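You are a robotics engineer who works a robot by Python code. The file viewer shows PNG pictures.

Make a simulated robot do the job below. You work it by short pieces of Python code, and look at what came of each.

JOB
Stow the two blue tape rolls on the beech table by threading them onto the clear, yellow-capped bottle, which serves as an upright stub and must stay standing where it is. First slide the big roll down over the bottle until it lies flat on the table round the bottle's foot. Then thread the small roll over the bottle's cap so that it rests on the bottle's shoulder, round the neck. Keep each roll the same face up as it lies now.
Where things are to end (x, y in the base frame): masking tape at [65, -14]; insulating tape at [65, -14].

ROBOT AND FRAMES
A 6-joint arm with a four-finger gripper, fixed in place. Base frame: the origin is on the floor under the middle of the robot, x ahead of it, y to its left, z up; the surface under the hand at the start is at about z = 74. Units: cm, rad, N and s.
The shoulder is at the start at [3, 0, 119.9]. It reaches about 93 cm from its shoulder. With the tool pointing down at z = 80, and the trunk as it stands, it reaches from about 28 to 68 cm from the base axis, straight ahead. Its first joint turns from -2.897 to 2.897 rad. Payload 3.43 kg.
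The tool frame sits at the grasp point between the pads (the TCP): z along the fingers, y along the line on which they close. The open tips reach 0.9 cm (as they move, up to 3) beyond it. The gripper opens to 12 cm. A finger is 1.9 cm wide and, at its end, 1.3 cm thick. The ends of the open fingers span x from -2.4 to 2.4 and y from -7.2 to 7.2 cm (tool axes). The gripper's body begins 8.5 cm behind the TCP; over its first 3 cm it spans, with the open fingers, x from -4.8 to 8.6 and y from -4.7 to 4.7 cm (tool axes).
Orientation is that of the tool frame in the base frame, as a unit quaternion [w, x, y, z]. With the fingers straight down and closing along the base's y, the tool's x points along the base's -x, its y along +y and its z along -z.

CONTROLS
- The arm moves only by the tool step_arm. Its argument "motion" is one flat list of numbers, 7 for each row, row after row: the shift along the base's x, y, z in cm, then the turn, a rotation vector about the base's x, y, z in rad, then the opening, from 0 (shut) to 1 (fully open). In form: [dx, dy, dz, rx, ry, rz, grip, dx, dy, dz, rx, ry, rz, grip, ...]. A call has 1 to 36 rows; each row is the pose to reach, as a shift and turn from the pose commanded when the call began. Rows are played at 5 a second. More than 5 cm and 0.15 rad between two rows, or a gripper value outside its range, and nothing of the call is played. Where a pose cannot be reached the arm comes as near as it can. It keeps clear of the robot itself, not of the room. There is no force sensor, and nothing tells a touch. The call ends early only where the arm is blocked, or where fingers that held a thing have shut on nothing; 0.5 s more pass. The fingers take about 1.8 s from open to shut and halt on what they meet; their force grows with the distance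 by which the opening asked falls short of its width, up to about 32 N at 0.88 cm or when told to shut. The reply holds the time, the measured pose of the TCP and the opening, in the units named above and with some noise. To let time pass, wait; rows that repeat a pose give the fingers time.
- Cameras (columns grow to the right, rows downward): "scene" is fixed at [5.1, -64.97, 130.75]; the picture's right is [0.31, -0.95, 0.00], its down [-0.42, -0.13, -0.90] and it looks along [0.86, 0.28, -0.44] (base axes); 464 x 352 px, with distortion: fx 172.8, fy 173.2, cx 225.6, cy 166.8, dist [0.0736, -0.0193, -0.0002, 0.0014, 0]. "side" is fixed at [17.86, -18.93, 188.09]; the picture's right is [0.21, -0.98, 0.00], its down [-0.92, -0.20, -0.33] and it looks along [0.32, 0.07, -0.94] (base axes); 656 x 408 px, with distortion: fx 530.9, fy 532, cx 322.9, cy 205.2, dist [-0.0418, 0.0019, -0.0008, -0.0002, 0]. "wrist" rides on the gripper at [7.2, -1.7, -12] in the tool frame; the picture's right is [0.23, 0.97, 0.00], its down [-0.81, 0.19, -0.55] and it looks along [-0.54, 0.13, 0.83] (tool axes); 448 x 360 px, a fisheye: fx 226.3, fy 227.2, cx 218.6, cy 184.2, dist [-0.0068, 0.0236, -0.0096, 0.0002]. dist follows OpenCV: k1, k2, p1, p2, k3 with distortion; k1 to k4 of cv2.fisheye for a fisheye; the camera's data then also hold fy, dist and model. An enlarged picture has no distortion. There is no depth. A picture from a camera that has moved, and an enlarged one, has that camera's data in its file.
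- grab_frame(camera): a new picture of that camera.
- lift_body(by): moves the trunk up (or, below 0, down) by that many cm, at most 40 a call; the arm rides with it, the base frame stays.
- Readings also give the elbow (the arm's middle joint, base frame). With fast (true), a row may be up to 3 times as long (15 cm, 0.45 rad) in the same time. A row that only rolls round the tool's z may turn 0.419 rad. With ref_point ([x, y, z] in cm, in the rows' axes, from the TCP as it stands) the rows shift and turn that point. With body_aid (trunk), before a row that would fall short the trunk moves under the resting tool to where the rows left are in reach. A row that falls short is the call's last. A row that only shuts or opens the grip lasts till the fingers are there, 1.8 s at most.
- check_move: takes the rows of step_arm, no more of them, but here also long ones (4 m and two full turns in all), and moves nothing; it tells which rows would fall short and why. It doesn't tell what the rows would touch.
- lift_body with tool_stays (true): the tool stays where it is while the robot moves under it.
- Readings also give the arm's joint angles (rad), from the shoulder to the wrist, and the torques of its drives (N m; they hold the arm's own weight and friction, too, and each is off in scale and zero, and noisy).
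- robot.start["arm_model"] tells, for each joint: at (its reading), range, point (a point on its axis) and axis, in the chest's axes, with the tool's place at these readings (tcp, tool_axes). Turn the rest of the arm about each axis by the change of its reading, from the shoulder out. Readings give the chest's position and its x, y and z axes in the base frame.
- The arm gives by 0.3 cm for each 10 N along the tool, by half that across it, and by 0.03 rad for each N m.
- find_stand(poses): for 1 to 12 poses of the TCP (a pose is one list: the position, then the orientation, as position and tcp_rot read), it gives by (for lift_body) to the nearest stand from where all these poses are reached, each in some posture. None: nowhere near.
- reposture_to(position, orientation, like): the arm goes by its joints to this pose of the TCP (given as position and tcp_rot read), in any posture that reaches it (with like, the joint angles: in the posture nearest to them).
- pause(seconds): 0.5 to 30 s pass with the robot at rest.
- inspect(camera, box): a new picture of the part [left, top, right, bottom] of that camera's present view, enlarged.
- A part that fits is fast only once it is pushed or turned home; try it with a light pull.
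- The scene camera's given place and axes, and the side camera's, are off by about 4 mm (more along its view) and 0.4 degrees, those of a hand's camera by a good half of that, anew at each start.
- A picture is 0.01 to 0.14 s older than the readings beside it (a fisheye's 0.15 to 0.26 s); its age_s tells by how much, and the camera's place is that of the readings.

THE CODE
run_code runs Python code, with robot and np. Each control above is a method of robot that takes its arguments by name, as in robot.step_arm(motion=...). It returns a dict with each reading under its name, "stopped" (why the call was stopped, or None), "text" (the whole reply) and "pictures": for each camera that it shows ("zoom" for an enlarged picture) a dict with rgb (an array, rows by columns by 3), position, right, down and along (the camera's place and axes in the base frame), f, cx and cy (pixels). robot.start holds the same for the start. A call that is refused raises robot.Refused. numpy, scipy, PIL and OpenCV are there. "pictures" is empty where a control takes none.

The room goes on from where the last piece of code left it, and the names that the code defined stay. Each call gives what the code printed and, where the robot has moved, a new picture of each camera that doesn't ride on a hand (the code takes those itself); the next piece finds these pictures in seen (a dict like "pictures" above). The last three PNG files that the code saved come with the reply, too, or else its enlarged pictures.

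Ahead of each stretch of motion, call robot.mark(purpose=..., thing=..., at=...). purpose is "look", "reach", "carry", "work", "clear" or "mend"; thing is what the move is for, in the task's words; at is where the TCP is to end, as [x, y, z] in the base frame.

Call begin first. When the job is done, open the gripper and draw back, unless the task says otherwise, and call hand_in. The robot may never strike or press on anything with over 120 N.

Request:
begin()

```text
The code runs in /workdir/runs/start0.
t: 0.0
position: [51.33, 21.49, 110.32]
tcp_rot: [0.0, 0.0, 1.0, -0.001]
opening: 11.96
joint angles: [-0.419, 0.581, 0.0, 1.485, 0.0, 1.075, 0.419]
joint torques: [0.47, -23.66, -0.3, -7.83, 0.45, 0.24, -0.09]
elbow: [23.77, 9.03, 147.47]
trunk travel left (down, up): [-11.0, 33.0]
chest position: [-0.06, -0.05, 119.78]
chest axes: [[1.0, -0.0002, 0.0], [0.0002, 1.0, 0.0], [0.0, 0.0, 1.0]]
at 0 s; pictures: scene, side
```

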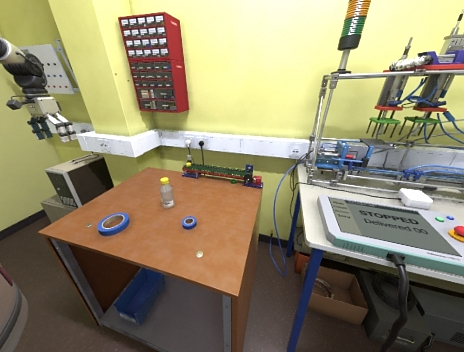

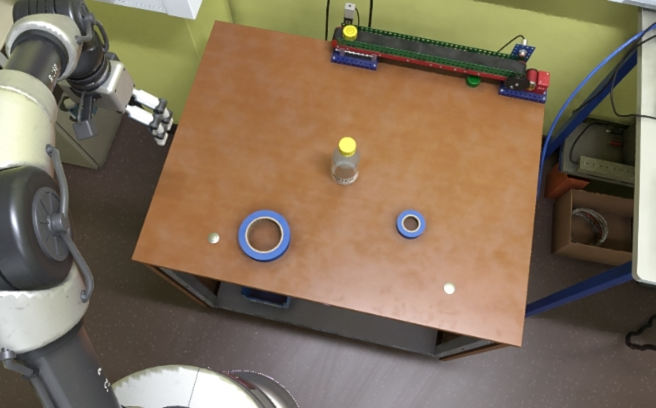

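```python
from PIL import Image
import cv2
print(robot.start.keys())
print(robot.start['arm_model'])
for k,v in robot.start['pictures'].items():
    print(k,{a:b for a,b in v.items() if a!='rgb'})
Z={}
def zoom(name,cam,box):
    r=robot.inspect(camera=cam,box=box)
    p=r['pictures']['zoom']; Z[name]=p
    Image.fromarray(p['rgb']).save(name+'.png')
    print(name,p['rgb'].shape,{a:b for a,b in p.items() if a!='rgb'})
    return p
zoom('s_big','side',[225,196,305,276])
zoom('s_small','side',[376,189,446,259])
zoom('s_bot','side',[310,125,380,195])
```

```text
dict_keys(['stopped', 'text', 't', 'position', 'tcp_rot', 'opening', 'joint angles', 'joint torques', 'elbow', 'trunk travel left (down, up)', 'chest position', 'chest axes', 'pictures', 'arm_model'])
{'at': [-0.41853, 0.58102, 0.0, 1.48615, 0.0, 1.07442, 0.4187], 'range': [[-2.86234, 2.86234], [-1.46608, 2.05949], [0.0, 0.0], [0.03491, 2.56563], [-2.86234, 2.86234], [-2.00713, 2.00713], [-3.00197, 3.00197]], 'point': [[3.0, 0.0, -16.37], [3.0, 0.0, 0.0], [8.32, 2.37, 8.87], [23.56, 9.15, 27.53], [33.56, 13.6, 25.81], [51.39, 21.53, 15.24], [51.39, 21.53, 8.24]], 'axis': [[0.0, 0.0, -1.0], [-0.4065, 0.9137, 0.0], [0.0, 0.0, 0.0], [-0.4065, 0.9137, 0.0], [0.8034, 0.3574, -0.4762], [-0.4065, 0.9136, -0.0001], [0.0001, -0.0001, -1.0]], 'slides': [False, False, False, False, False, False, False], 'tcp': [51.39, 21.53, -9.56], 'tool_axes': [[-1.0, 0.0001, -0.0001], [0.0001, 1.0, -0.0001], [0.0001, -0.0001, -1.0]]}
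scene {'position': array([  5.1 , -64.97, 130.75]), 'right': array([ 0.3062, -0.952 ,  0.    ]), 'down': array([-0.4174, -0.1343, -0.8987]), 'along': array([ 0.8556,  0.2752, -0.4385]), 'f': 172.8, 'cx': 225.6, 'cy': 166.8, 'fy': 173.2, 'dist': array([ 0.0736, -0.0193, -0.0002,  0.0014,  0.    ]), 'model': 'radial', 'age_s': 0.031}
wrist {'position': array([ 44.11,  19.77, 122.25]), 'right': array([-0.2305,  0.9731,  0.0022]), 'down': array([0.8107, 0.1907, 0.5536]), 'along': array([ 0.5383,  0.1294, -0.8328]), 'f': 226.3, 'cx': 218.6, 'cy': 184.2, 'fy': 227.2, 'dist': array([-0.0068,  0.0236, -0.0096,  0.0002]), 'model': 'fisheye', 'age_s': 0.2}
side {'position': array([ 17.86, -18.93, 188.09]), 'right': array([ 0.2129, -0.9771,  0.    ]), 'down': array([-0.9222, -0.2009, -0.3304]), 'along': array([ 0.3228,  0.0703, -0.9438]), 'f': 530.9, 'cx': 322.9, 'cy': 205.2, 'fy': 532.0, 'dist': array([-0.0418,  0.0019, -0.0008, -0.0002,  0.    ]), 'model': 'radial', 'age_s': 0.026}
s_big (412, 656, 3) {'position': array([ 17.86, -18.93, 188.09]), 'right': array([ 0.2129, -0.9771,  0.    ]), 'down': array([-0.9222, -0.2009, -0.3304]), 'along': array([ 0.3228,  0.0703, -0.9438]), 'f': 2728.2, 'cx': 626.1, 'cy': 47.3, 'age_s': 0.026}
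s_small (412, 656, 3) {'position': array([ 17.86, -18.93, 188.09]), 'right': array([ 0.2129, -0.9771,  0.    ]), 'down': array([-0.9222, -0.2009, -0.3304]), 'along': array([ 0.3228,  0.0703, -0.9438]), 'f': 3119.8, 'cx': -191.0, 'cy': 94.9, 'age_s': 0.026}
s_bot (412, 656, 3) {'position': array([ 17.86, -18.93, 188.09]), 'right': array([ 0.2129, -0.9771,  0.    ]), 'down': array([-0.9222, -0.2009, -0.3304]), 'along': array([ 0.3228,  0.0703, -0.9438]), 'f': 3123.6, 'cx': 197.7, 'cy': 471.2, 'age_s': 0.026}
at 0 s; pictures: s_big.png, s_small.png, s_bot.png
```

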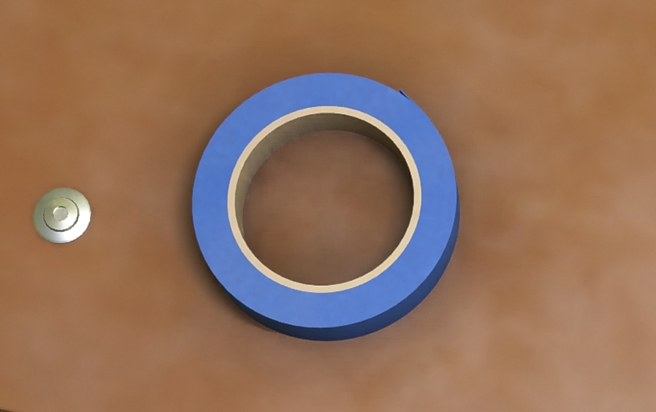

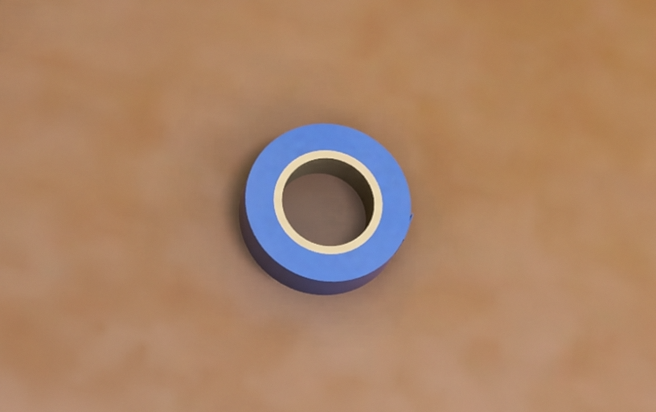

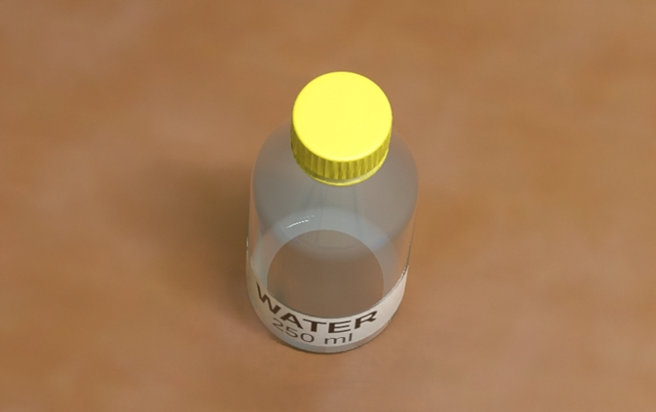

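```python
zoom('c_big','scene',[89,204,139,244])
zoom('c_small','scene',[169,207,209,237])
zoom('c_bot','scene',[142,172,192,212])
```

```text
c_big (354, 464, 3) {'position': array([  5.1 , -64.97, 130.75]), 'right': array([ 0.3062, -0.952 ,  0.    ]), 'down': array([-0.4174, -0.1343, -0.8987]), 'along': array([ 0.8556,  0.2752, -0.4385]), 'f': 1564.5, 'cx': 1211.7, 'cy': -324.9, 'age_s': 0.031}
c_small (354, 464, 3) {'position': array([  5.1 , -64.97, 130.75]), 'right': array([ 0.3062, -0.952 ,  0.    ]), 'down': array([-0.4174, -0.1343, -0.8987]), 'along': array([ 0.8556,  0.2752, -0.4385]), 'f': 2023.3, 'cx': 656.6, 'cy': -460.9, 'age_s': 0.031}
c_bot (354, 464, 3) {'position': array([  5.1 , -64.97, 130.75]), 'right': array([ 0.3062, -0.952 ,  0.    ]), 'down': array([-0.4174, -0.1343, -0.8987]), 'along': array([ 0.8556,  0.2752, -0.4385]), 'f': 1542.5, 'cx': 749.0, 'cy': -45.8, 'age_s': 0.031}
at 0 s; pictures: c_big.png, c_small.png, c_bot.png
```

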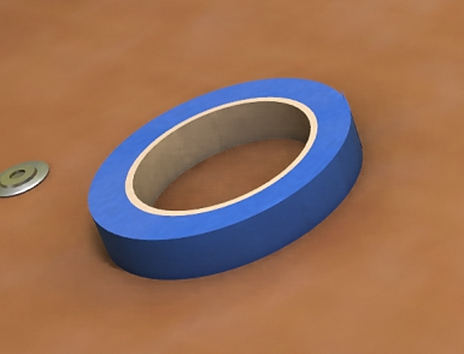

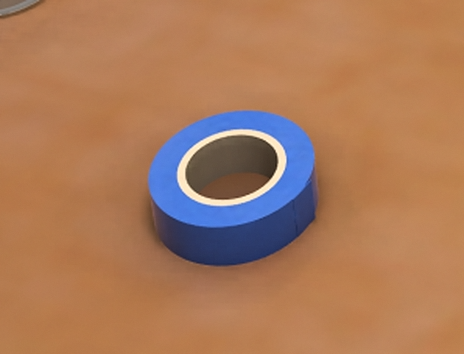

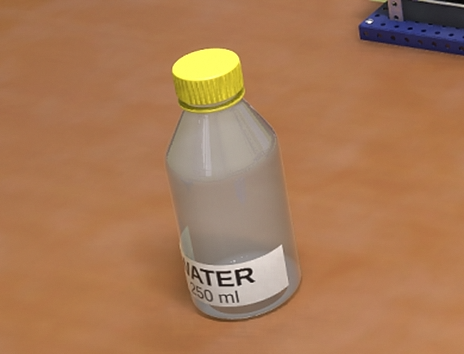

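```python
r=robot.grab_frame(camera='wrist'); W0=r['pictures']['wrist']
Image.fromarray(W0['rgb']).resize((896,720),Image.LANCZOS).save('w0.png')
zoom('s_hand','side',[60,40,200,160])
zoom('c_hand','scene',[0,70,110,160])
```

```text
s_hand (412, 656, 3) {'position': array([ 17.86, -18.93, 188.09]), 'right': array([ 0.2129, -0.9771,  0.    ]), 'down': array([-0.9222, -0.2009, -0.3304]), 'along': array([ 0.3228,  0.0703, -0.9438]), 'f': 1793.8, 'cx': 986.2, 'cy': 564.1, 'age_s': 0.026}
c_hand (354, 464, 3) {'position': array([  5.1 , -64.97, 130.75]), 'right': array([ 0.3062, -0.952 ,  0.    ]), 'down': array([-0.4174, -0.1343, -0.8987]), 'along': array([ 0.8556,  0.2752, -0.4385]), 'f': 708.5, 'cx': 895.6, 'cy': 380.2, 'age_s': 0.031}
at 0 s; pictures: w0.png, s_hand.png, c_hand.png
```

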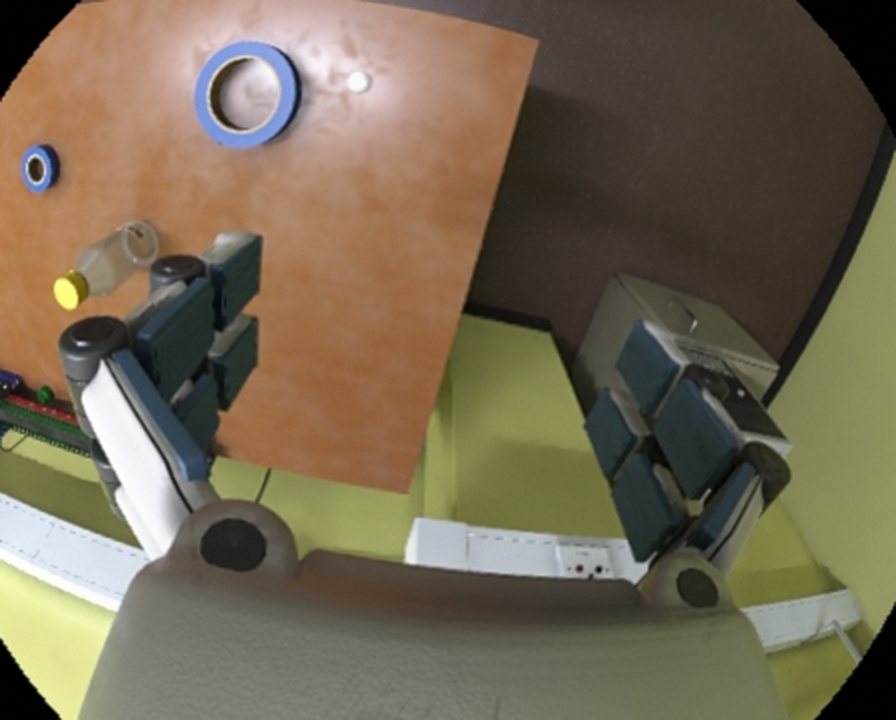

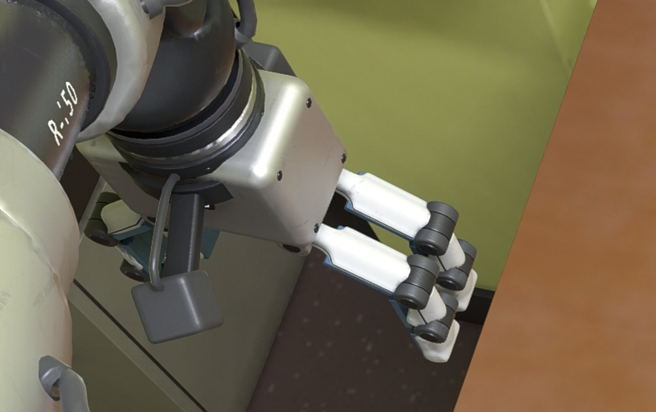

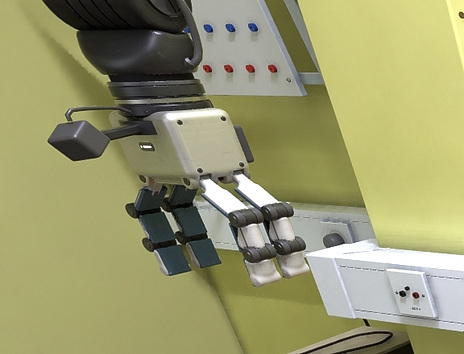

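```python
from scipy.optimize import least_squares
from scipy import ndimage as ndi
from scipy.spatial.transform import Rotation as Rot
def camR(p): return np.array([p['right'],p['down'],p['along']],float)
def ray(p,uv):
    uv=np.atleast_2d(np.array(uv,float))
    K=np.array([[p['f'],0,p['cx']],[0,p.get('fy',p['f']),p['cy']],[0,0,1]])
    if p.get('model')=='fisheye':
        n=cv2.fisheye.undistortPoints(uv[:,None,:],K,np.array(p['dist'],float))[:,0]
    elif 'dist' in p:
        n=cv2.undistortPoints(uv[:,None,:],K,np.array(p['dist'],float))[:,0]
    else: n=(uv-[p['cx'],p['cy']])/p['f']
    d=np.c_[n,np.ones(len(n))]@camR(p)
    return d/np.linalg.norm(d,axis=1)[:,None]
def proj(p,X):
    X=np.atleast_2d(np.array(X,float)); c=(X-p['position'])@camR(p).T
    K=np.array([[p['f'],0,p['cx']],[0,p.get('fy',p['f']),p['cy']],[0,0,1]])
    if p.get('model')=='fisheye':
        r=np.hypot(c[:,0],c[:,1]); th=np.arctan2(r,c[:,2]); k=p['dist']
        td=th*(1+k[0]*th**2+k[1]*th**4+k[2]*th**6+k[3]*th**8)
        return c[:,:2]/r[:,None]*td[:,None]*[K[0,0],K[1,1]]+[p['cx'],p['cy']]
    if 'dist' in p:
        return cv2.projectPoints(c,np.zeros(3),np.zeros(3),K,np.array(p['dist'],float))[0][:,0]
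    return c[:,:2]/c[:,2:]*p['f']+[p['cx'],p['cy']]
def onz(p,uv,z):
    d=ray(p,uv); o=np.array(p['position']); return o+d*((z-o[2])/d[:,2])[:,None]
def tri(obs):
    A=np.zeros((3,3));b=np.zeros(3)
    for p,uv in obs:
        d=ray(p,uv)[0];M=np.eye(3)-np.outer(d,d);A+=M;b+=M@p['position']
    X=np.linalg.solve(A,b)
    return X,[np.linalg.norm(np.cross(X-p['position'],ray(p,uv)[0])) for p,uv in obs]
def circ(P):
    A=np.c_[2*P[:,:2],np.ones(len(P))];s=np.linalg.lstsq(A,(P[:,:2]**2).sum(1),rcond=None)[0]
    r=np.sqrt(s[2]+s[0]**2+s[1]**2)
    f=least_squares(lambda q:np.hypot(P[:,0]-q[0],P[:,1]-q[1])-q[2],[s[0],s[1],r],loss='soft_l1',f_scale=0.03)
    return np.round(f.x,3),round(float(np.std(f.fun)),3)
def bluemask(p):
    a=p['rgb'].astype(int); return (a[...,2]-a[...,0])>15
def contours(m,seed=None):
    lab,n=ndi.label(m); s=ndi.sum(m,lab,range(1,n+1)); m=(lab==1+np.argmax(s))
    cs,h=cv2.findContours(m.astype(np.uint8),cv2.RETR_CCOMP,cv2.CHAIN_APPROX_NONE)
    return sorted([c[:,0].astype(float) for c in cs],key=lambda c:-len(c))
C={}
for n in ['s_big','c_big','s_small','c_small']:
    cs=contours(bluemask(Z[n])); C[n]=cs; print(n,[len(c) for c in cs],cv2.fitEllipse(cs[1].astype(np.float32)))
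for t in ['big','small']:
    for z in [75,75.5,76,76.5,77,77.5]:
        print(t,z,[circ(onz(Z[c+'_'+t],C[c+'_'+t][1],z)) for c in 'sc'])
print(tri([(Z['s_bot'],(342,116)),(Z['c_bot'],(206,64.5))]))
print(tri([(Z['s_bot'],(342,116)),(Z['c_bot'],(206,64.5)),(W0,(33.5,145.5))]))
```

```text
s_big [759, 539] ((323.92401123046875, 198.88580322265625), (186.0086669921875, 195.7935791015625), 67.77135467529297)
c_big [673, 440] ((220.81576538085938, 155.9885711669922), (96.50987243652344, 204.8236846923828), 67.37799835205078)
s_small [472, 301] ((327.622802734375, 201.72450256347656), (102.83541107177734, 110.5869369506836), 115.38094329833984)
c_small [476, 265] ((231.2175750732422, 167.12730407714844), (73.97635650634766, 111.0903549194336), 75.61100006103516)
big 75 [(array([47.055,  0.752,  4.191]), 0.013), (array([46.893,  0.366,  4.148]), 0.031)]
big 75.5 [(array([46.926,  0.665,  4.173]), 0.013), (array([46.518, -0.22 ,  4.111]), 0.03)]
big 76 [(array([46.797,  0.578,  4.154]), 0.013), (array([46.143, -0.806,  4.073]), 0.03)]
big 76.5 [(array([46.668,  0.491,  4.136]), 0.012), (array([45.768, -1.392,  4.036]), 0.03)]
big 77 [(array([46.539,  0.404,  4.117]), 0.012), (array([45.393, -1.978,  3.999]), 0.03)]
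big 77.5 [(array([46.41 ,  0.317,  4.099]), 0.012), (array([45.018, -2.564,  3.962]), 0.029)]
small 75 [(array([ 56.544, -30.65 ,   2.071]), 0.01), (array([ 56.562, -31.258,   2.055]), 0.016)]
small 75.5 [(array([ 56.373, -30.599,   2.061]), 0.01), (array([ 56.1  , -31.56 ,   2.037]), 0.016)]
small 76 [(array([ 56.202, -30.547,   2.052]), 0.01), (array([ 55.639, -31.862,   2.018]), 0.016)]
small 76.5 [(array([ 56.031, -30.495,   2.043]), 0.01), (array([ 55.177, -32.165,   2.   ]), 0.015)]
small 77 [(array([ 55.86 , -30.443,   2.034]), 0.01), (array([ 54.715, -32.467,   1.982]), 0.015)]
small 77.5 [(array([ 55.689, -30.391,   2.025]), 0.01), (array([ 54.254, -32.769,   1.963]), 0.015)]
(array([ 66.32837324, -13.65778418,  87.81788168]), [np.float64(0.06744545549008524), np.float64(0.06744545549006682)])
(array([ 65.74641496, -13.99814841,  88.35480602]), [np.float64(0.41907600298229203), np.float64(0.22058705580884572), np.float64(0.3192033096298919)])
at 0 s; pictures: none, as the robot has not moved
```

```python
def show(p,name,box=None,s=3,pts=None):
    im=Image.fromarray(p['rgb'])
    if box is None: box=(0,0,im.width,im.height)
    im=im.crop(box).resize((int((box[2]-box[0])*s),int((box[3]-box[1])*s)),Image.BICUBIC)
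    a=np.array(im)
    if pts is not None:
        for P,col in pts:
            for u,v in P:
                cv2.circle(a,(int(round((u+.5-box[0])*s-.5)),int(round((v+.5-box[1])*s-.5))),1,col,-1)
    Image.fromarray(a).save(name+'.png')
show(Z['s_bot'],'a',(220,50,460,370),3)
show(Z['s_small'],'b',(220,100,440,310),4)
show(Z['c_bot'],'c',(130,30,330,340),3)
```

```text
at 0 s; pictures: a.png, b.png, c.png
```

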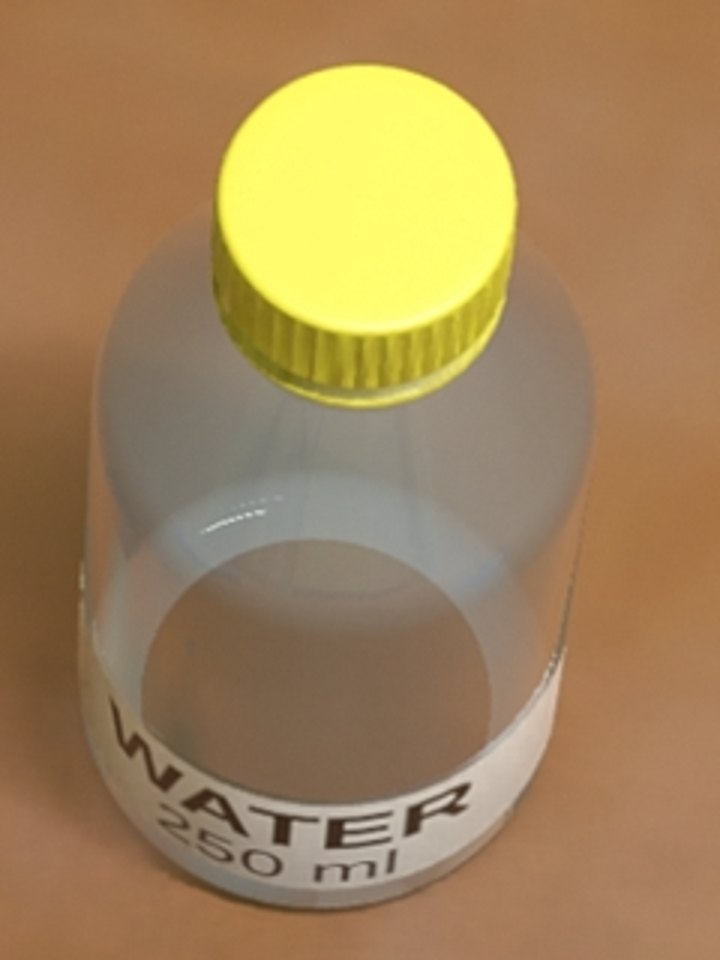

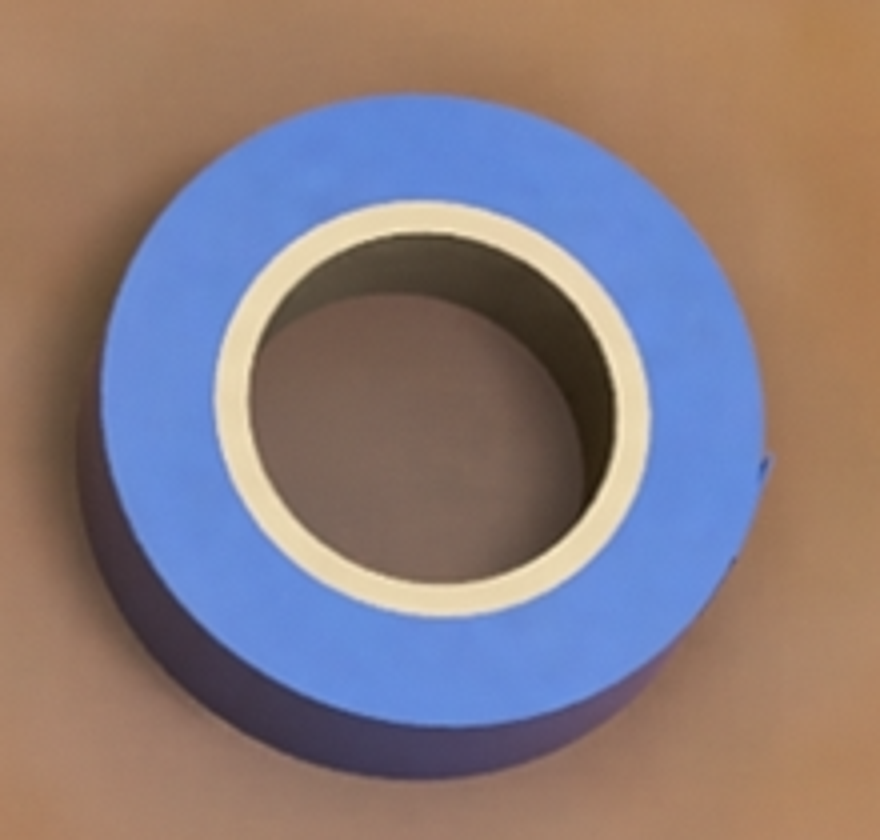

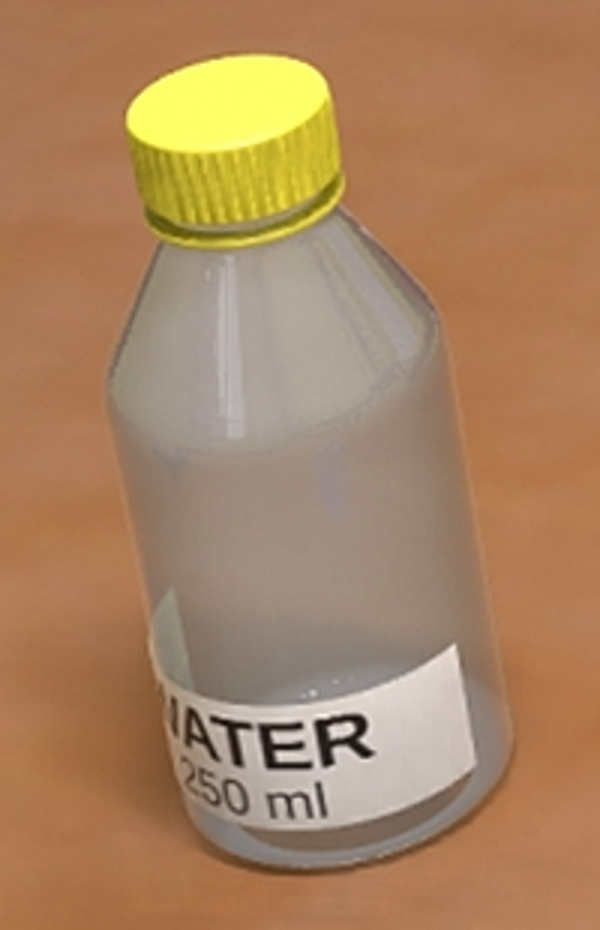

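```python
def edgefit(p,c0,r0,z,feat,angs=None,w=0.2,sign=None,it=3):
    # radial subpixel edge search on plane z
    a=feat(p['rgb'].astype(float)); c=np.array(c0[:2],float); r=r0
    if angs is None: angs=np.linspace(0,2*np.pi,120,endpoint=False)
    for _ in range(it):
        P=[];rs=np.linspace(r-w,r+w,81)
        for t in angs:
            X=np.c_[c[0]+rs*np.cos(t),c[1]+rs*np.sin(t),np.full(len(rs),z)]
            uv=proj(p,X); v=ndi.map_coordinates(a,[uv[:,1],uv[:,0]],order=1)
            g=ndi.gaussian_filter1d(v,4,order=1,mode='nearest'); g=np.abs(g) if sign is None else g*sign
            P.append(X[np.argmax(g)])
        P=np.array(P); q,s=circ(P); c=q[:2]; r=q[2]
    return q,s,proj(p,P)
lum=lambda a:a.mean(2); blu=lambda a:a[...,2]-a[...,0]; red=lambda a:a[...,0]; B=lambda a:a[...,2]; G=lambda a:a[...,1]
E={}
for n,c,z,rs in [('s_big',(46.69,.5),76.4,(3.8,4.12,5.6)),('c_big',(45.84,-1.27),76.4,(3.74,4.04,5.5)),('s_small',(56.23,-30.55),75.9,(1.73,2.04,3.1)),('c_small',(55.73,-31.8),75.9,(1.7,2.0,3.07))]:
    for k,(r,f,sg) in enumerate(zip(rs,(lum,red,B),(1,-1,-1))):
        q,s,uv=edgefit(Z[n],c,r,z,f,sign=sg,w=0.15); E[n,k]=uv; print(n,k,q,s)
c=onz(Z['s_bot'],(342,116),88)[0]
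q,s,uv=edgefit(Z['s_bot'],c,1.75,88,G,sign=-1);E['s_bot',0]=uv;print(q,s)
c=onz(Z['c_bot'],(206,64.5),88)[0]
q,s,uv=edgefit(Z['c_bot'],c,1.75,88,G,sign=-1);E['c_bot',0]=uv;print(q,s)
```

```text
s_big 0 [46.695  0.512  3.813] 0.007
s_big 1 [46.697  0.51   4.128] 0.007
s_big 2 [46.699  0.511  5.632] 0.011
c_big 0 [45.841 -1.282  3.739] 0.028
c_big 1 [45.835 -1.284  4.043] 0.028
c_big 2 [45.838 -1.278  5.517] 0.038
s_small 0 [ 56.237 -30.549   1.732] 0.004
s_small 1 [ 56.237 -30.551   2.048] 0.004
s_small 2 [ 56.238 -30.553   3.118] 0.009
c_small 0 [ 55.719 -31.801   1.711] 0.012
c_small 1 [ 55.723 -31.803   2.024] 0.012
c_small 2 [ 55.725 -31.805   3.081] 0.017
[ 66.178 -13.62    1.755] 0.023
[ 66.189 -13.827   1.771] 0.029
at 0 s; pictures: none, as the robot has not moved
```

```python
zoom('w0_big','wrist',[86,12,162,80])
zoom('w0_small','wrist',[0,62,46,106])
zoom('w0_bot','wrist',[18,100,90,164])
```

```text
w0_big (448, 448, 3) {'position': array([ 44.11,  19.77, 122.25]), 'right': array([-0.2305,  0.9731,  0.0022]), 'down': array([0.8107, 0.1907, 0.5536]), 'along': array([ 0.5383,  0.1294, -0.8328]), 'f': 739.6, 'cx': 643.3, 'cy': 821.6, 'age_s': 0.2}
w0_small (448, 448, 3) {'position': array([ 44.11,  19.77, 122.25]), 'right': array([-0.2305,  0.9731,  0.0022]), 'down': array([0.8107, 0.1907, 0.5536]), 'along': array([ 0.5383,  0.1294, -0.8328]), 'f': 648.1, 'cx': 1098.7, 'cy': 676.6, 'age_s': 0.2}
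w0_bot (448, 448, 3) {'position': array([ 44.11,  19.77, 122.25]), 'right': array([-0.2305,  0.9731,  0.0022]), 'down': array([0.8107, 0.1907, 0.5536]), 'along': array([ 0.5383,  0.1294, -0.8328]), 'f': 676.0, 'cx': 880.8, 'cy': 441.8, 'age_s': 0.2}
at 0 s; pictures: w0_big.png, w0_small.png, w0_bot.png
```

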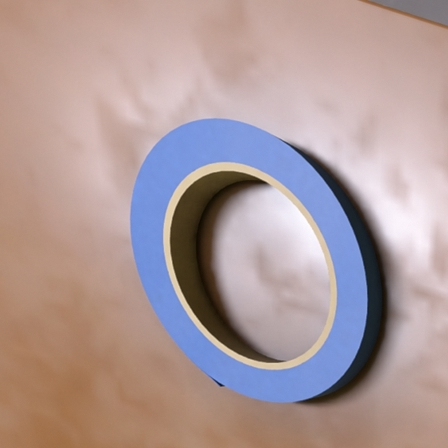

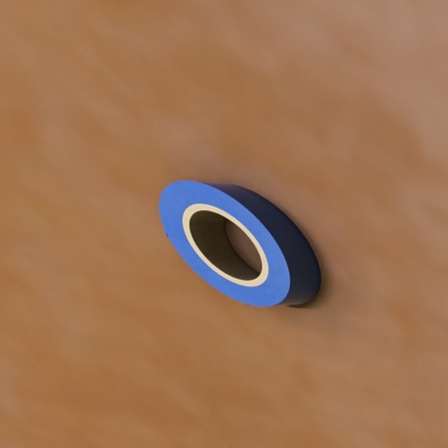

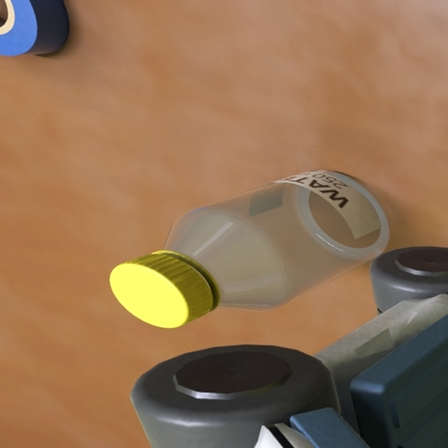

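```python
for n,uvc,z,rs in [('w0_big',(250,265),76.4,(3.8,4.1,5.6)),('w0_small',(225,245),75.9,(1.73,2.04,3.1))]:
    c=onz(Z[n],uvc,z)[0]
    cs=contours(bluemask(Z[n])); q,_=circ(onz(Z[n],cs[1],z)); c=q[:2]; print(q)
    for k,(r,f,sg) in enumerate(zip(rs,(lum,red,blu),(1,-1,-1))):
        q,s,uv=edgefit(Z[n],c,r,z,f,sign=sg,w=0.2); E[n,k]=uv; print(n,k,q,s)
c=onz(Z['w0_bot'],(149,295),88)[0]
q,s,uv=edgefit(Z['w0_bot'],c,1.75,88,G,sign=-1);E['w0_bot',0]=uv;print(q,s)
show(Z['w0_bot'],'a',(90,150,410,350),3,[(E['w0_bot',0],(255,0,0))])
show(Z['s_bot'],'b',(270,50,410,200),6,[(E['s_bot',0],(255,0,0))])
show(Z['w0_big'],'c',(110,100,410,420),3,[(E['w0_big',k],(255,0,0)) for k in range(3)])
```

```text
[46.248  0.318  4.152]
w0_big 0 [46.258  0.307  3.816] 0.058
w0_big 1 [46.246  0.314  4.138] 0.005
w0_big 2 [46.251  0.324  5.649] 0.016
[ 56.046 -30.598   2.053]
w0_small 0 [ 56.04  -30.595   1.727] 0.008
w0_small 1 [ 56.042 -30.598   2.047] 0.008
w0_small 2 [ 56.038 -30.591   3.117] 0.01
[ 66.106 -14.859   1.795] 0.013
at 0 s; pictures: a.png, b.png, c.png
```

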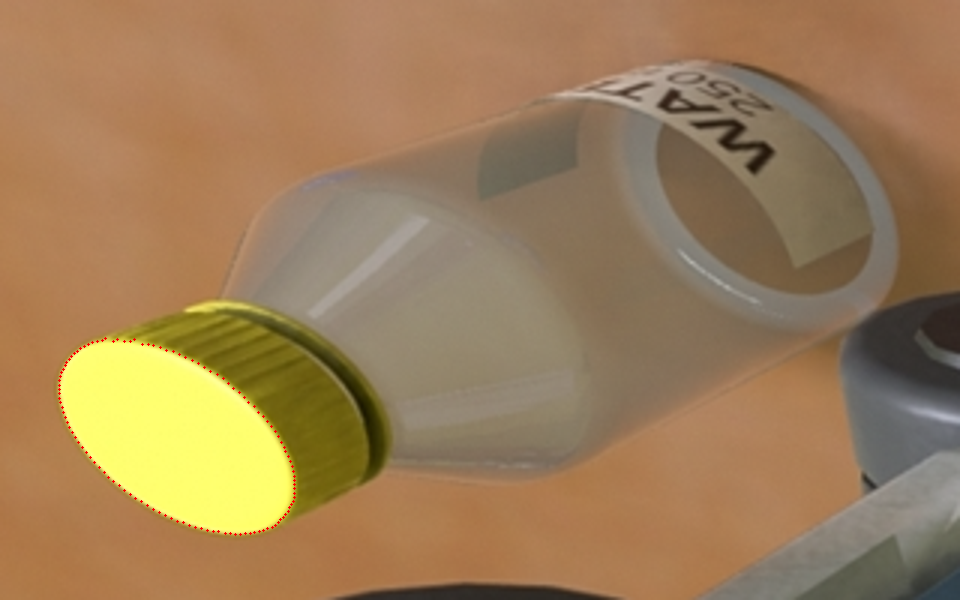

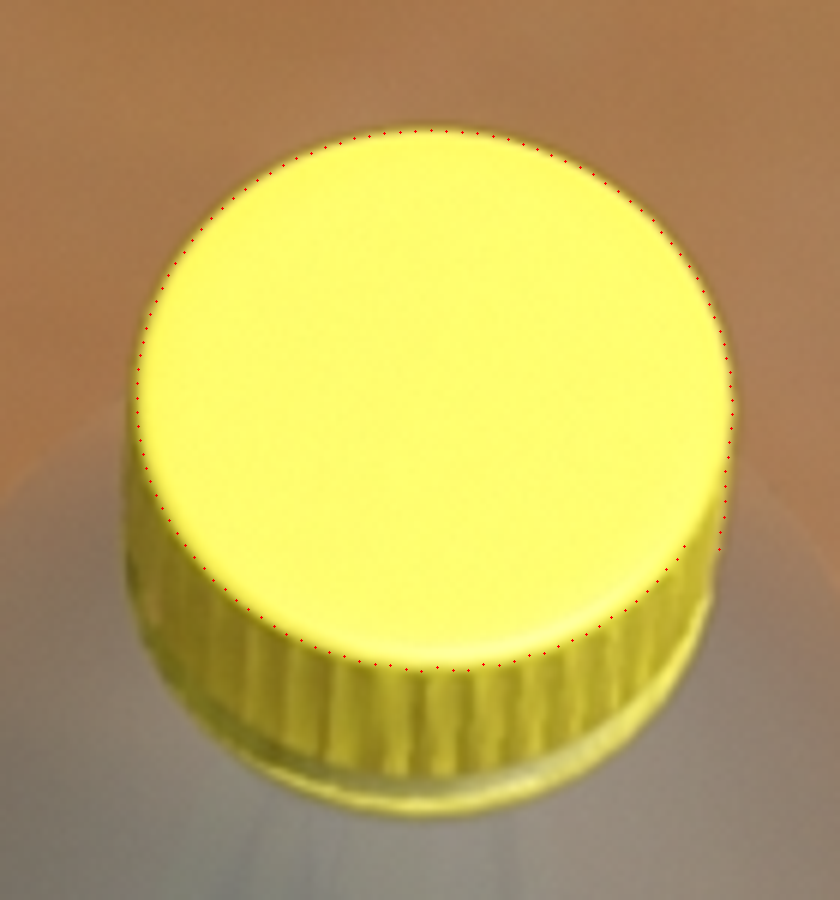

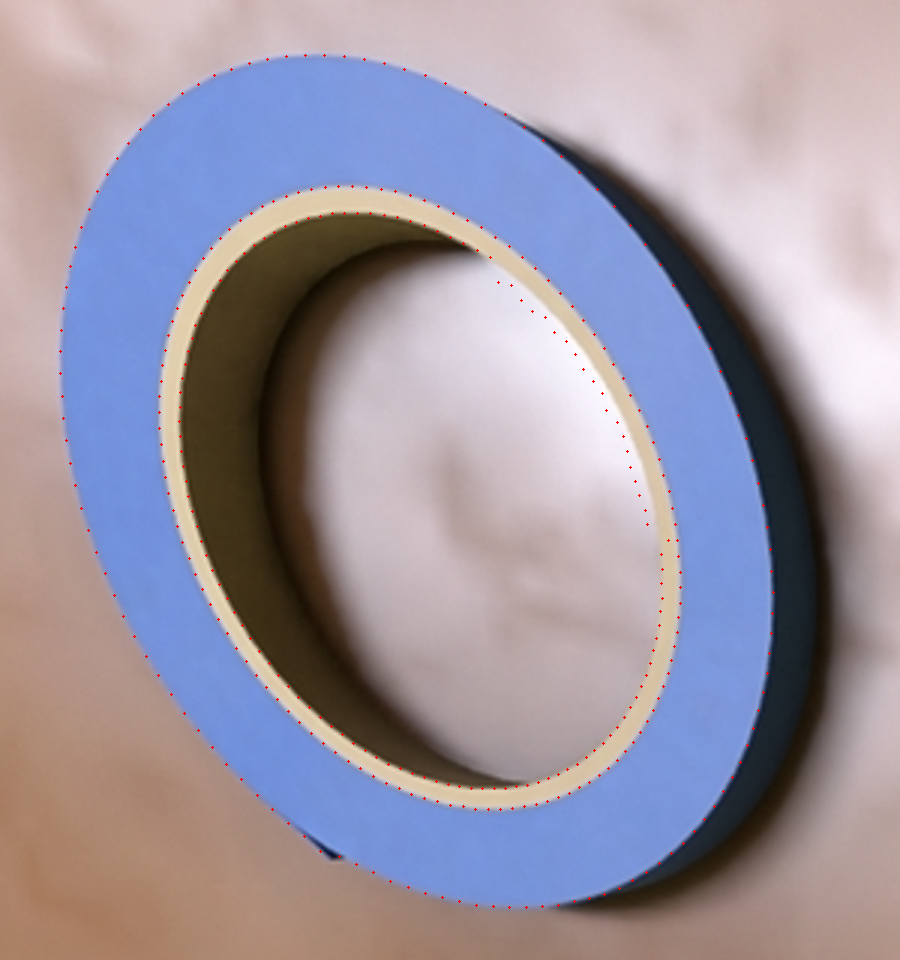

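```python
def zedge(p,c,r,z0,feat,angs,w=0.6,sign=None):
    a=feat(p['rgb'].astype(float)); P=[]; zs=np.linspace(z0-w,z0+w,121)
    for t in angs:
        X=np.c_[np.full(len(zs),c[0]+r*np.cos(t)),np.full(len(zs),c[1]+r*np.sin(t)),zs]
        uv=proj(p,X); v=ndi.map_coordinates(a,[uv[:,1],uv[:,0]],order=1)
        g=ndi.gaussian_filter1d(v,4,order=1,mode='nearest'); g=np.abs(g) if sign is None else g*sign
        P.append(X[np.argmax(g)])
    P=np.array(P); return P[:,2],proj(p,P)
for n,z in [('s_big',76.4),('c_big',76.4),('s_small',75.9),('c_small',75.9),('w0_small',75.9)]:
    p=Z[n]; q,_=circ(onz(p,E[n,2],z)); a0=np.arctan2(p['position'][1]-q[1],p['position'][0]-q[0])
    zz,uv=zedge(p,q,q[2],74,blu,a0+np.linspace(-.8,.8,30),sign=1); E[n,3]=uv
    print(n,z-np.median(zz),zz.std())
def corr(p,d,hand=False):
    q=dict(p); R=camR(p); U,_,Vt=np.linalg.svd(R); R=U@Vt
    q['position']=np.array(p['position'])+R.T@d[:3]
    R2=Rot.from_rotvec(d[3:6]).as_matrix().T@R
    q['right'],q['down'],q['along']=R2; return q
camof=lambda n:{'s':0,'c':1,'w':2}[n[0]]
def res(x,verbose=False):
    cams=x[:18].reshape(3,6); zt=x[18]; big=x[19:25]; sm=x[25:31]; cap=x[31:35]
    out=[]
    for (n,k),uv in E.items():
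        p=corr(Z[n],cams[camof(n)]); t=n.split('_')[1]
        if t=='bot': c=cap[:2]; z=cap[2]; r=cap[3]
        else:
            o=big if t=='big' else sm; c=o[:2]; z=zt+o[2] if k<3 else zt; r=o[3+min(k,2)]
        P=onz(p,uv,z); e=np.hypot(*(P[:,:2]-c).T)-r
        e=np.sign(e)*np.sqrt(2*0.02**2*np.log1p(e**2/(2*0.02**2)))
        out.append(e/0.06)
        if verbose: print(n,k,round(e.mean(),3),round(e.std(),3))
    for i,s in enumerate([1,1,.55]): out.append(cams[i]/(s*np.array([.3,.3,.5,.005,.005,.005])))
    out.append([(zt-74)/0.5])
    return np.concatenate(out)
x0=np.r_[np.zeros(18),74,46.4,.3,2.4,3.8,4.1,5.6,56,-30.6,1.9,1.73,2.04,3.1,65.7,-14,88.5,1.75]
f=least_squares(res,x0,x_scale='jac'); res(f.x,True)
np.set_printoptions(precision=3,suppress=True,linewidth=150)
sd=np.sqrt(np.diag(np.linalg.inv(f.jac.T@f.jac)))
print(f.x[:18].reshape(3,6)); print(f.x[18:]); print(sd[18:]); X0=f.x
```

```text
s_big 2.4200000000000017 0.057119757235711076
c_big 2.480000000000004 0.014079141387963985
s_small 1.8599999999999994 0.041531781672460605
c_small 1.9000000000000057 0.009363047936792584
w0_small 1.8900000000000006 0.009551032521261837
s_big 0 -0.0 0.006
s_big 1 0.002 0.006
s_big 2 0.002 0.009
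c_big 0 -0.001 0.012
c_big 1 -0.003 0.011
c_big 2 -0.002 0.014
s_small 0 0.001 0.004
s_small 1 -0.0 0.004
s_small 2 0.001 0.007
c_small 0 -0.0 0.008
c_small 1 -0.001 0.007
c_small 2 -0.002 0.011
s_bot 0 -0.004 0.011
c_bot 0 0.018 0.017
w0_big 0 -0.006 0.022
w0_big 1 0.0 0.006
w0_big 2 0.003 0.01
w0_small 0 -0.002 0.007
w0_small 1 0.002 0.007
w0_small 2 0.004 0.009
w0_bot 0 -0.003 0.012
s_big 3 -0.005 0.01
c_big 3 0.0 0.005
s_small 3 -0.007 0.009
c_small 3 0.005 0.006
w0_small 3 -0.003 0.008
[[ 0.234 -0.079 -0.23  -0.003 -0.001 -0.006]
 [-0.276  0.068 -0.044  0.006 -0.004  0.009]
 [-0.012 -0.009  0.072  0.    -0.003 -0.001]]
[ 74.112  46.279   0.278   2.496   3.809   4.121   5.623  56.05  -30.718   1.892   1.731   2.048   3.117  65.358 -13.765  89.238   1.739]
[0.253 0.18  0.142 0.014 0.014 0.015 0.02  0.198 0.182 0.012 0.007 0.008 0.011 0.2   0.16  0.218 0.007]
at 0 s; pictures: none, as the robot has not moved
```

```python
zoom('w0_fl','wrist',[50,105,160,225])
zoom('w0_fr','wrist',[275,150,385,270])
zoom('c_hand2','scene',[20,100,85,150])
```

```text
w0_fl (448, 448, 3) {'position': array([ 44.11,  19.77, 122.25]), 'right': array([-0.231,  0.973,  0.002]), 'down': array([0.811, 0.191, 0.554]), 'along': array([ 0.538,  0.129, -0.833]), 'f': 636.0, 'cx': 616.9, 'cy': 296.7, 'age_s': 0.2}
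w0_fr (448, 448, 3) {'position': array([ 44.11,  19.77, 122.25]), 'right': array([-0.231,  0.973,  0.002]), 'down': array([0.811, 0.191, 0.554]), 'along': array([ 0.538,  0.129, -0.833]), 'f': 635.5, 'cx': -162.6, 'cy': 126.3, 'age_s': 0.2}
c_hand2 (354, 464, 3) {'position': array([  5.1 , -64.97, 130.75]), 'right': array([ 0.306, -0.952,  0.   ]), 'down': array([-0.417, -0.134, -0.899]), 'along': array([ 0.856,  0.275, -0.439]), 'f': 1273.4, 'cx': 1446.0, 'cy': 470.9, 'age_s': 0.031}
at 0 s; pictures: w0_fl.png, w0_fr.png, c_hand2.png
```

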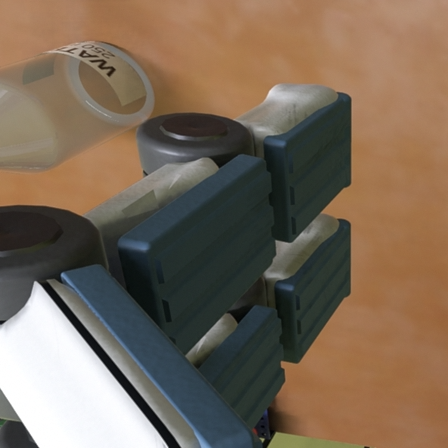

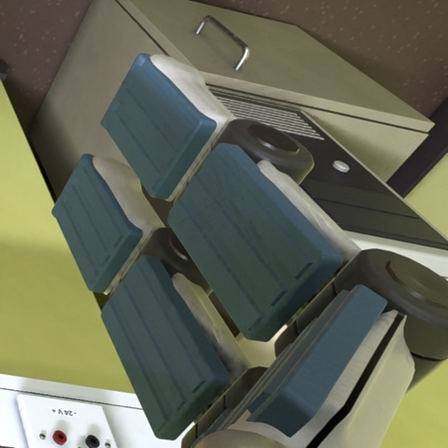

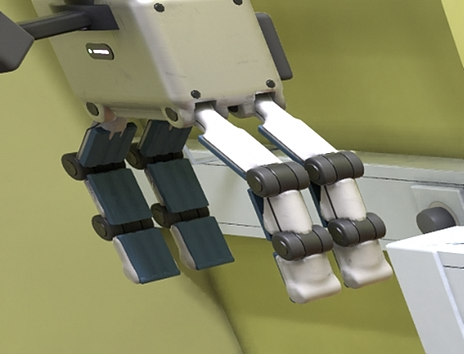

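```python
def q2R(q): return Rot.from_quat([q[1],q[2],q[3],q[0]]).as_matrix()
def R2q(R): q=Rot.from_matrix(R).as_quat(); return [float(q[3]),float(q[0]),float(q[1]),float(q[2])]
P0=np.array(robot.start['position']); R0=q2R(robot.start['tcp_rot'])
def intool(p,P,R):
    q=dict(p); q['position']=R.T@(p['position']-P)
    for k in ['right','down','along']: q[k]=R.T@p[k]
    return q
def onplane(p,uv,ax,val):
    d=ray(p,uv);o=np.array(p['position']); return o+d*((val-o[ax])/d[:,ax])[:,None]
pl=intool(Z['w0_fl'],P0,R0); pr=intool(Z['w0_fr'],P0,R0)
print(pl['position'],camR(pl))
print(onplane(pl,[(351,96),(351,184),(290,241),(286,140),(350,222),(350,293),(299,362),(296,285)],1,-5.98))
print(onplane(pr,[(138,55),(101,121),(157,198),(203,120),(84,155),(52,210),(94,292),(131,232)],1,5.98))
print(onplane(pl,[(268,160),(150,250)],0,2.4),onplane(pr,[(220,145),(326,253)],0,2.4))
def Rtilt(head,th):
    h=np.array([np.cos(head),np.sin(head),0]);u=np.array([0,0,1.])
    z=np.sin(th)*h-np.cos(th)*u; x=np.cos(th)*h+np.sin(th)*u
    return np.c_[x,np.cross(z,x),z]
AM=robot.start['arm_model']; CH=np.array(robot.start['chest position'])
def fk(q,pts=False):
    T=np.eye(4); out=[]
    for i in range(7):
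        a=np.array(AM['axis'][i]);p=np.array(AM['point'][i]); out.append(T[:3,:3]@p+T[:3,3]+CH)
        if np.linalg.norm(a)<.5: continue
        R=Rot.from_rotvec(a/np.linalg.norm(a)*(q[i]-AM['at'][i])).as_matrix();M=np.eye(4);M[:3,:3]=R;M[:3,3]=p-R@p;T=T@M
    P=T[:3,:3]@AM['tcp']+T[:3,3]+CH; R=T[:3,:3]@np.array(AM['tool_axes']).T
    return (P,R,np.array(out)) if pts else (P,R)
def ik(P,R,q0):
    def r(q):
        p,rr=fk(q); return np.r_[p-P,30*Rot.from_matrix(rr@R.T).as_rotvec(),q[2]]
    s=least_squares(r,q0); return s.x,np.abs(s.fun).max()
for hd in [-30,-45,-60,-75,-90]:
    R=Rtilt(np.radians(hd),np.radians(65))
    print(hd,np.degrees(Rot.from_matrix(R@R0.T).magnitude()))
    q=np.array([0,1,0,1.8,1.5,1,0.5])
    for P in [(46.3,.3,77),(46.3,.3,94),(65.4,-13.8,94),(65.4,-13.8,77)]:
        q,e=ik(np.array(P),R,q); print('  ',q,round(e,3))
```

```text
[  7.22   -1.744 -11.927] [[ 0.231  0.973 -0.004]
 [-0.811  0.19  -0.554]
 [-0.538  0.131  0.833]]
[[ 2.438 -5.98   0.811]
 [ 0.497 -5.98   0.841]
 [ 0.786 -5.98  -2.227]
 [ 2.617 -5.98  -2.176]
 [-0.413 -5.98   0.791]
 [-2.371 -5.98   0.817]
 [-2.072 -5.98  -2.117]
 [-0.237 -5.98  -2.079]]
[[ 2.636  5.98   0.169]
 [ 0.904  5.98   0.177]
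 [ 1.036  5.98  -2.685]
 [ 2.762  5.98  -2.559]
 [-0.03   5.98   0.108]
 [-1.82   5.98   0.157]
 [-1.625  5.98  -2.68 ]
 [ 0.07   5.98  -2.609]]
[[ 2.4   -6.102 -2.553]
 [ 2.4   -6.186 -5.409]] [[ 2.4    6.481 -2.663]
 [ 2.4    6.712 -5.297]]
-30 154.72233181417278
   [-0.451  1.487  0.     2.045  4.013  1.372  0.327] 0.0
   [-0.451  0.961 -0.     2.433  4.04   1.284  0.217] 0.0
   [ 0.058  1.012 -0.     1.897  3.674  0.93  -0.129] 0.0
   [ 0.058  1.476  0.     1.548  3.636  1.03  -0.062] 0.0
-45 142.28105051985693
   [-0.534  1.457  0.     1.909  4.369  1.2    0.233] 0.0
   [-0.534  0.951  0.     2.274  4.425  1.157  0.088] 0.0
   [-0.046  1.051  0.     1.761  4.131  0.93  -0.304] 0.0
   [-0.046  1.505  0.     1.405  4.074  0.987 -0.205] 0.0
-60 130.05783024633817
   [-0.553  1.453 -0.     1.735  4.72   1.134  0.051] 0.0
   [-0.553  0.971 -0.     2.085  4.781  1.139 -0.094] 0.0
   [-0.111  1.119 -0.     1.551  4.555  0.999 -0.517] 0.0
   [-0.111  1.571  0.     1.168  4.512  1.011 -0.437] 0.0
-75 118.15873753611343
   [-0.531  1.479  0.     1.53   1.897 -1.173  3.003] 0.0
   [-0.531  1.017 -0.     1.879  1.939 -1.212  2.889] 0.0
   [-0.139  1.226  0.     1.267  1.755 -1.155  2.427] 0.0
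   [-0.139  1.709  0.     0.783  1.755 -1.156  2.426] 0.0
-90 106.72539267127779
   [-0.484  1.533 -0.     1.297  2.156 -1.294  2.856] 0.0
   [-0.484  1.081 -0.     1.663  2.174 -1.343  2.782] 0.0
   [-0.139  1.396 -0.     0.861  1.996 -1.399  2.25 ] 0.0
   [-0.137  1.94  -0.     0.217  2.005 -1.4    2.159] 1.292
at 0 s; pictures: none, as the robot has not moved
```

```python
from scipy.interpolate import CubicSpline, PchipInterpolator
cmd={'P':P0.copy(),'R':np.diag([-1.,1,-1]),'g':1.0}
def ease(n,a=0.25):
    t=np.linspace(0,1,1001); v=np.minimum(1,np.minimum(t,1-t)/a)+0.08; s=np.r_[0,np.cumsum((v[1:]+v[:-1])/2)]; s/=s[-1]
    return np.interp(np.arange(1,n+1)/n,t,s)
def slerp(Ra,Rb,s): return Rot.from_rotvec(Rot.from_matrix(Rb@Ra.T).as_rotvec()*s).as_matrix()@Ra
def bez(pts,s):
    pts=[np.array(p,float) for p in pts]
    while len(pts)>1: pts=[a*(1-s)+b*s for a,b in zip(pts[:-1],pts[1:])]
    return pts[0]
def line(P,R,g,n,via=()):
    return [(bez([cmd['P'],*via,P],s),slerp(cmd['R'],R,s),cmd['g']+(g-cmd['g'])*s) for s in ease(n)]
def rows(tr):
    o=[]
    for P,R,g in tr: o+=[*(P-cmd['P']),*Rot.from_matrix(R@cmd['R'].T).as_rotvec(),min(1,max(0,g))]
    return [float(v) for v in o]
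def steps(tr):
    t=[(cmd['P'],cmd['R'],0)]+tr
    return max(np.linalg.norm(b[0]-a[0]) for a,b in zip(t[:-1],t[1:])),max(Rot.from_matrix(b[1]@a[1].T).magnitude() for a,b in zip(t[:-1],t[1:]))
def play(tr):
    global last
    last=robot.step_arm(motion=rows(tr)); print(last['text'])
    if last['stopped'] is None: cmd['P'],cmd['R'],cmd['g']=np.array(tr[-1][0]),tr[-1][1],tr[-1][2]
    else: print('STOPPED',last['stopped'])
    print('err',np.array(last['position'])-cmd['P'],Rot.from_matrix(q2R(last['tcp_rot'])@cmd['R'].T).as_rotvec())
    return last
HD=np.radians(-58); RB=Rtilt(HD,np.radians(65)); H=np.array([np.cos(HD),np.sin(HD),0])
Gb=np.array([46.28,0.28,77.3])+0.8*H
pre=Gb+[0,0,5.0]-1.5*H
tr=line(pre,RB,1,21,via=[pre+[0,6,13]])
print(steps(tr)); print(robot.check_move(motion=rows(tr))['text'])
q=np.array(AM['at'])
for P,R,g in tr[1::2]:
    q,e=ik(P,R,q); print(P,q,fk(q,True)[2][5])
```

```text
(np.float64(2.4704827233804796), 0.14245902453114637)
every row is in reach
[ 50.999  20.591 109.39 ] [-0.418  0.595 -0.     1.49  -0.029  1.09   0.374] [ 51.48   21.514 134.168]
[ 50.244  18.494 107.165] [-0.42   0.631 -0.     1.508 -0.108  1.111  0.277] [ 51.648  21.736 131.712]
[ 49.197  15.446 103.775] [-0.434  0.69  -0.     1.545 -0.244  1.121  0.15 ] [ 51.341  22.386 127.487]
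[ 48.234  12.428 100.194] [-0.458  0.758  0.     1.599 -0.409  1.106  0.05 ] [ 50.201  23.238 122.427]
[47.437  9.675 96.675] [-0.487  0.834  0.     1.662 -0.595  1.077 -0.01 ] [ 48.237  23.944 116.943]
[46.807  7.186 93.218] [-0.518  0.921 -0.     1.73  -0.802  1.047 -0.03 ] [ 45.542  24.226 111.192]
[46.344  4.962 89.823] [-0.546  1.021  0.     1.795 -1.029  1.034 -0.013] [ 42.284  23.86  105.361]
[46.047  3.008 86.5  ] [-0.567  1.136  0.     1.849 -1.27   1.051  0.024] [38.697 22.7   99.661]
[45.931  1.663 83.945] [-0.573  1.235 -0.     1.881 -1.461  1.093  0.052] [35.829 21.197 95.409]
[45.91   0.995 82.562] [-0.572  1.292  0.     1.893 -1.564  1.127  0.061] [34.288 20.153 93.19 ]
at 0 s; pictures: scene, side
```

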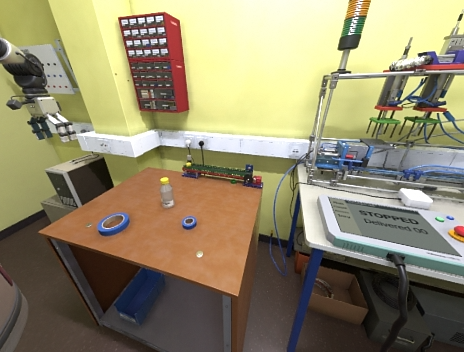

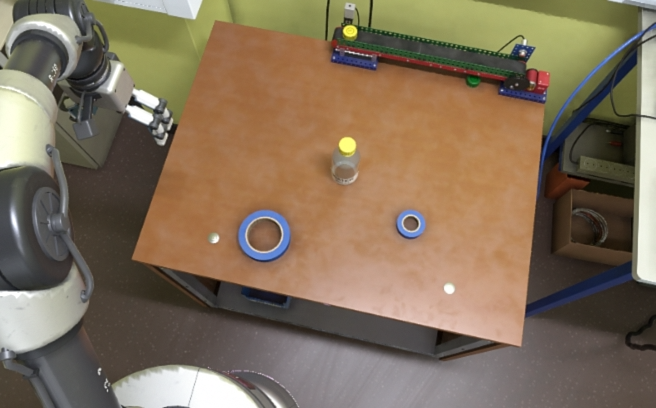

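```python
robot.mark(purpose='reach',thing='big blue tape roll (masking tape)',at=[float(v) for v in Gb])
play(tr)
def pose(n=8):
    Ps=[];Rs=[]
    for i in range(n):
        r=robot.grab_frame(camera='wrist')
        if 'position' in r: Ps.append(r['position']);Rs.append(q2R(r['tcp_rot']))
    return r,Ps,Rs
r,Ps,Rs=pose(4); print(r['text'],Ps)
W1=r['pictures']['wrist']; show(W1,'w1',s=2)
```

```text
t: 4.6
position: [45.99, 0.92, 82.29]
tcp_rot: [0.26, 0.738, -0.41, 0.469]
opening: 11.96
joint angles: [-0.571, 1.306, 0.0, 1.892, -1.583, 1.133, 0.065]
joint torques: [0.39, -23.48, -0.33, -1.02, 0.67, 2.34, -0.13]
elbow: [32.84, 18.94, 125.66]
joints allow a turn about the tool's z of: [2.793, -2.967]
trunk travel left (down, up): [-11.0, 33.0]
chest position: [-0.05, -0.05, 119.78]
chest axes: [[1.0, 0.0, -0.0001], [0.0, 1.0, 0.0], [0.0001, 0.0, 1.0]]
err [ 0.081  0.046 -0.01 ] [ 0.003  0.001 -0.001]
taken []
at 5 s; pictures: scene, side, w1.png
```

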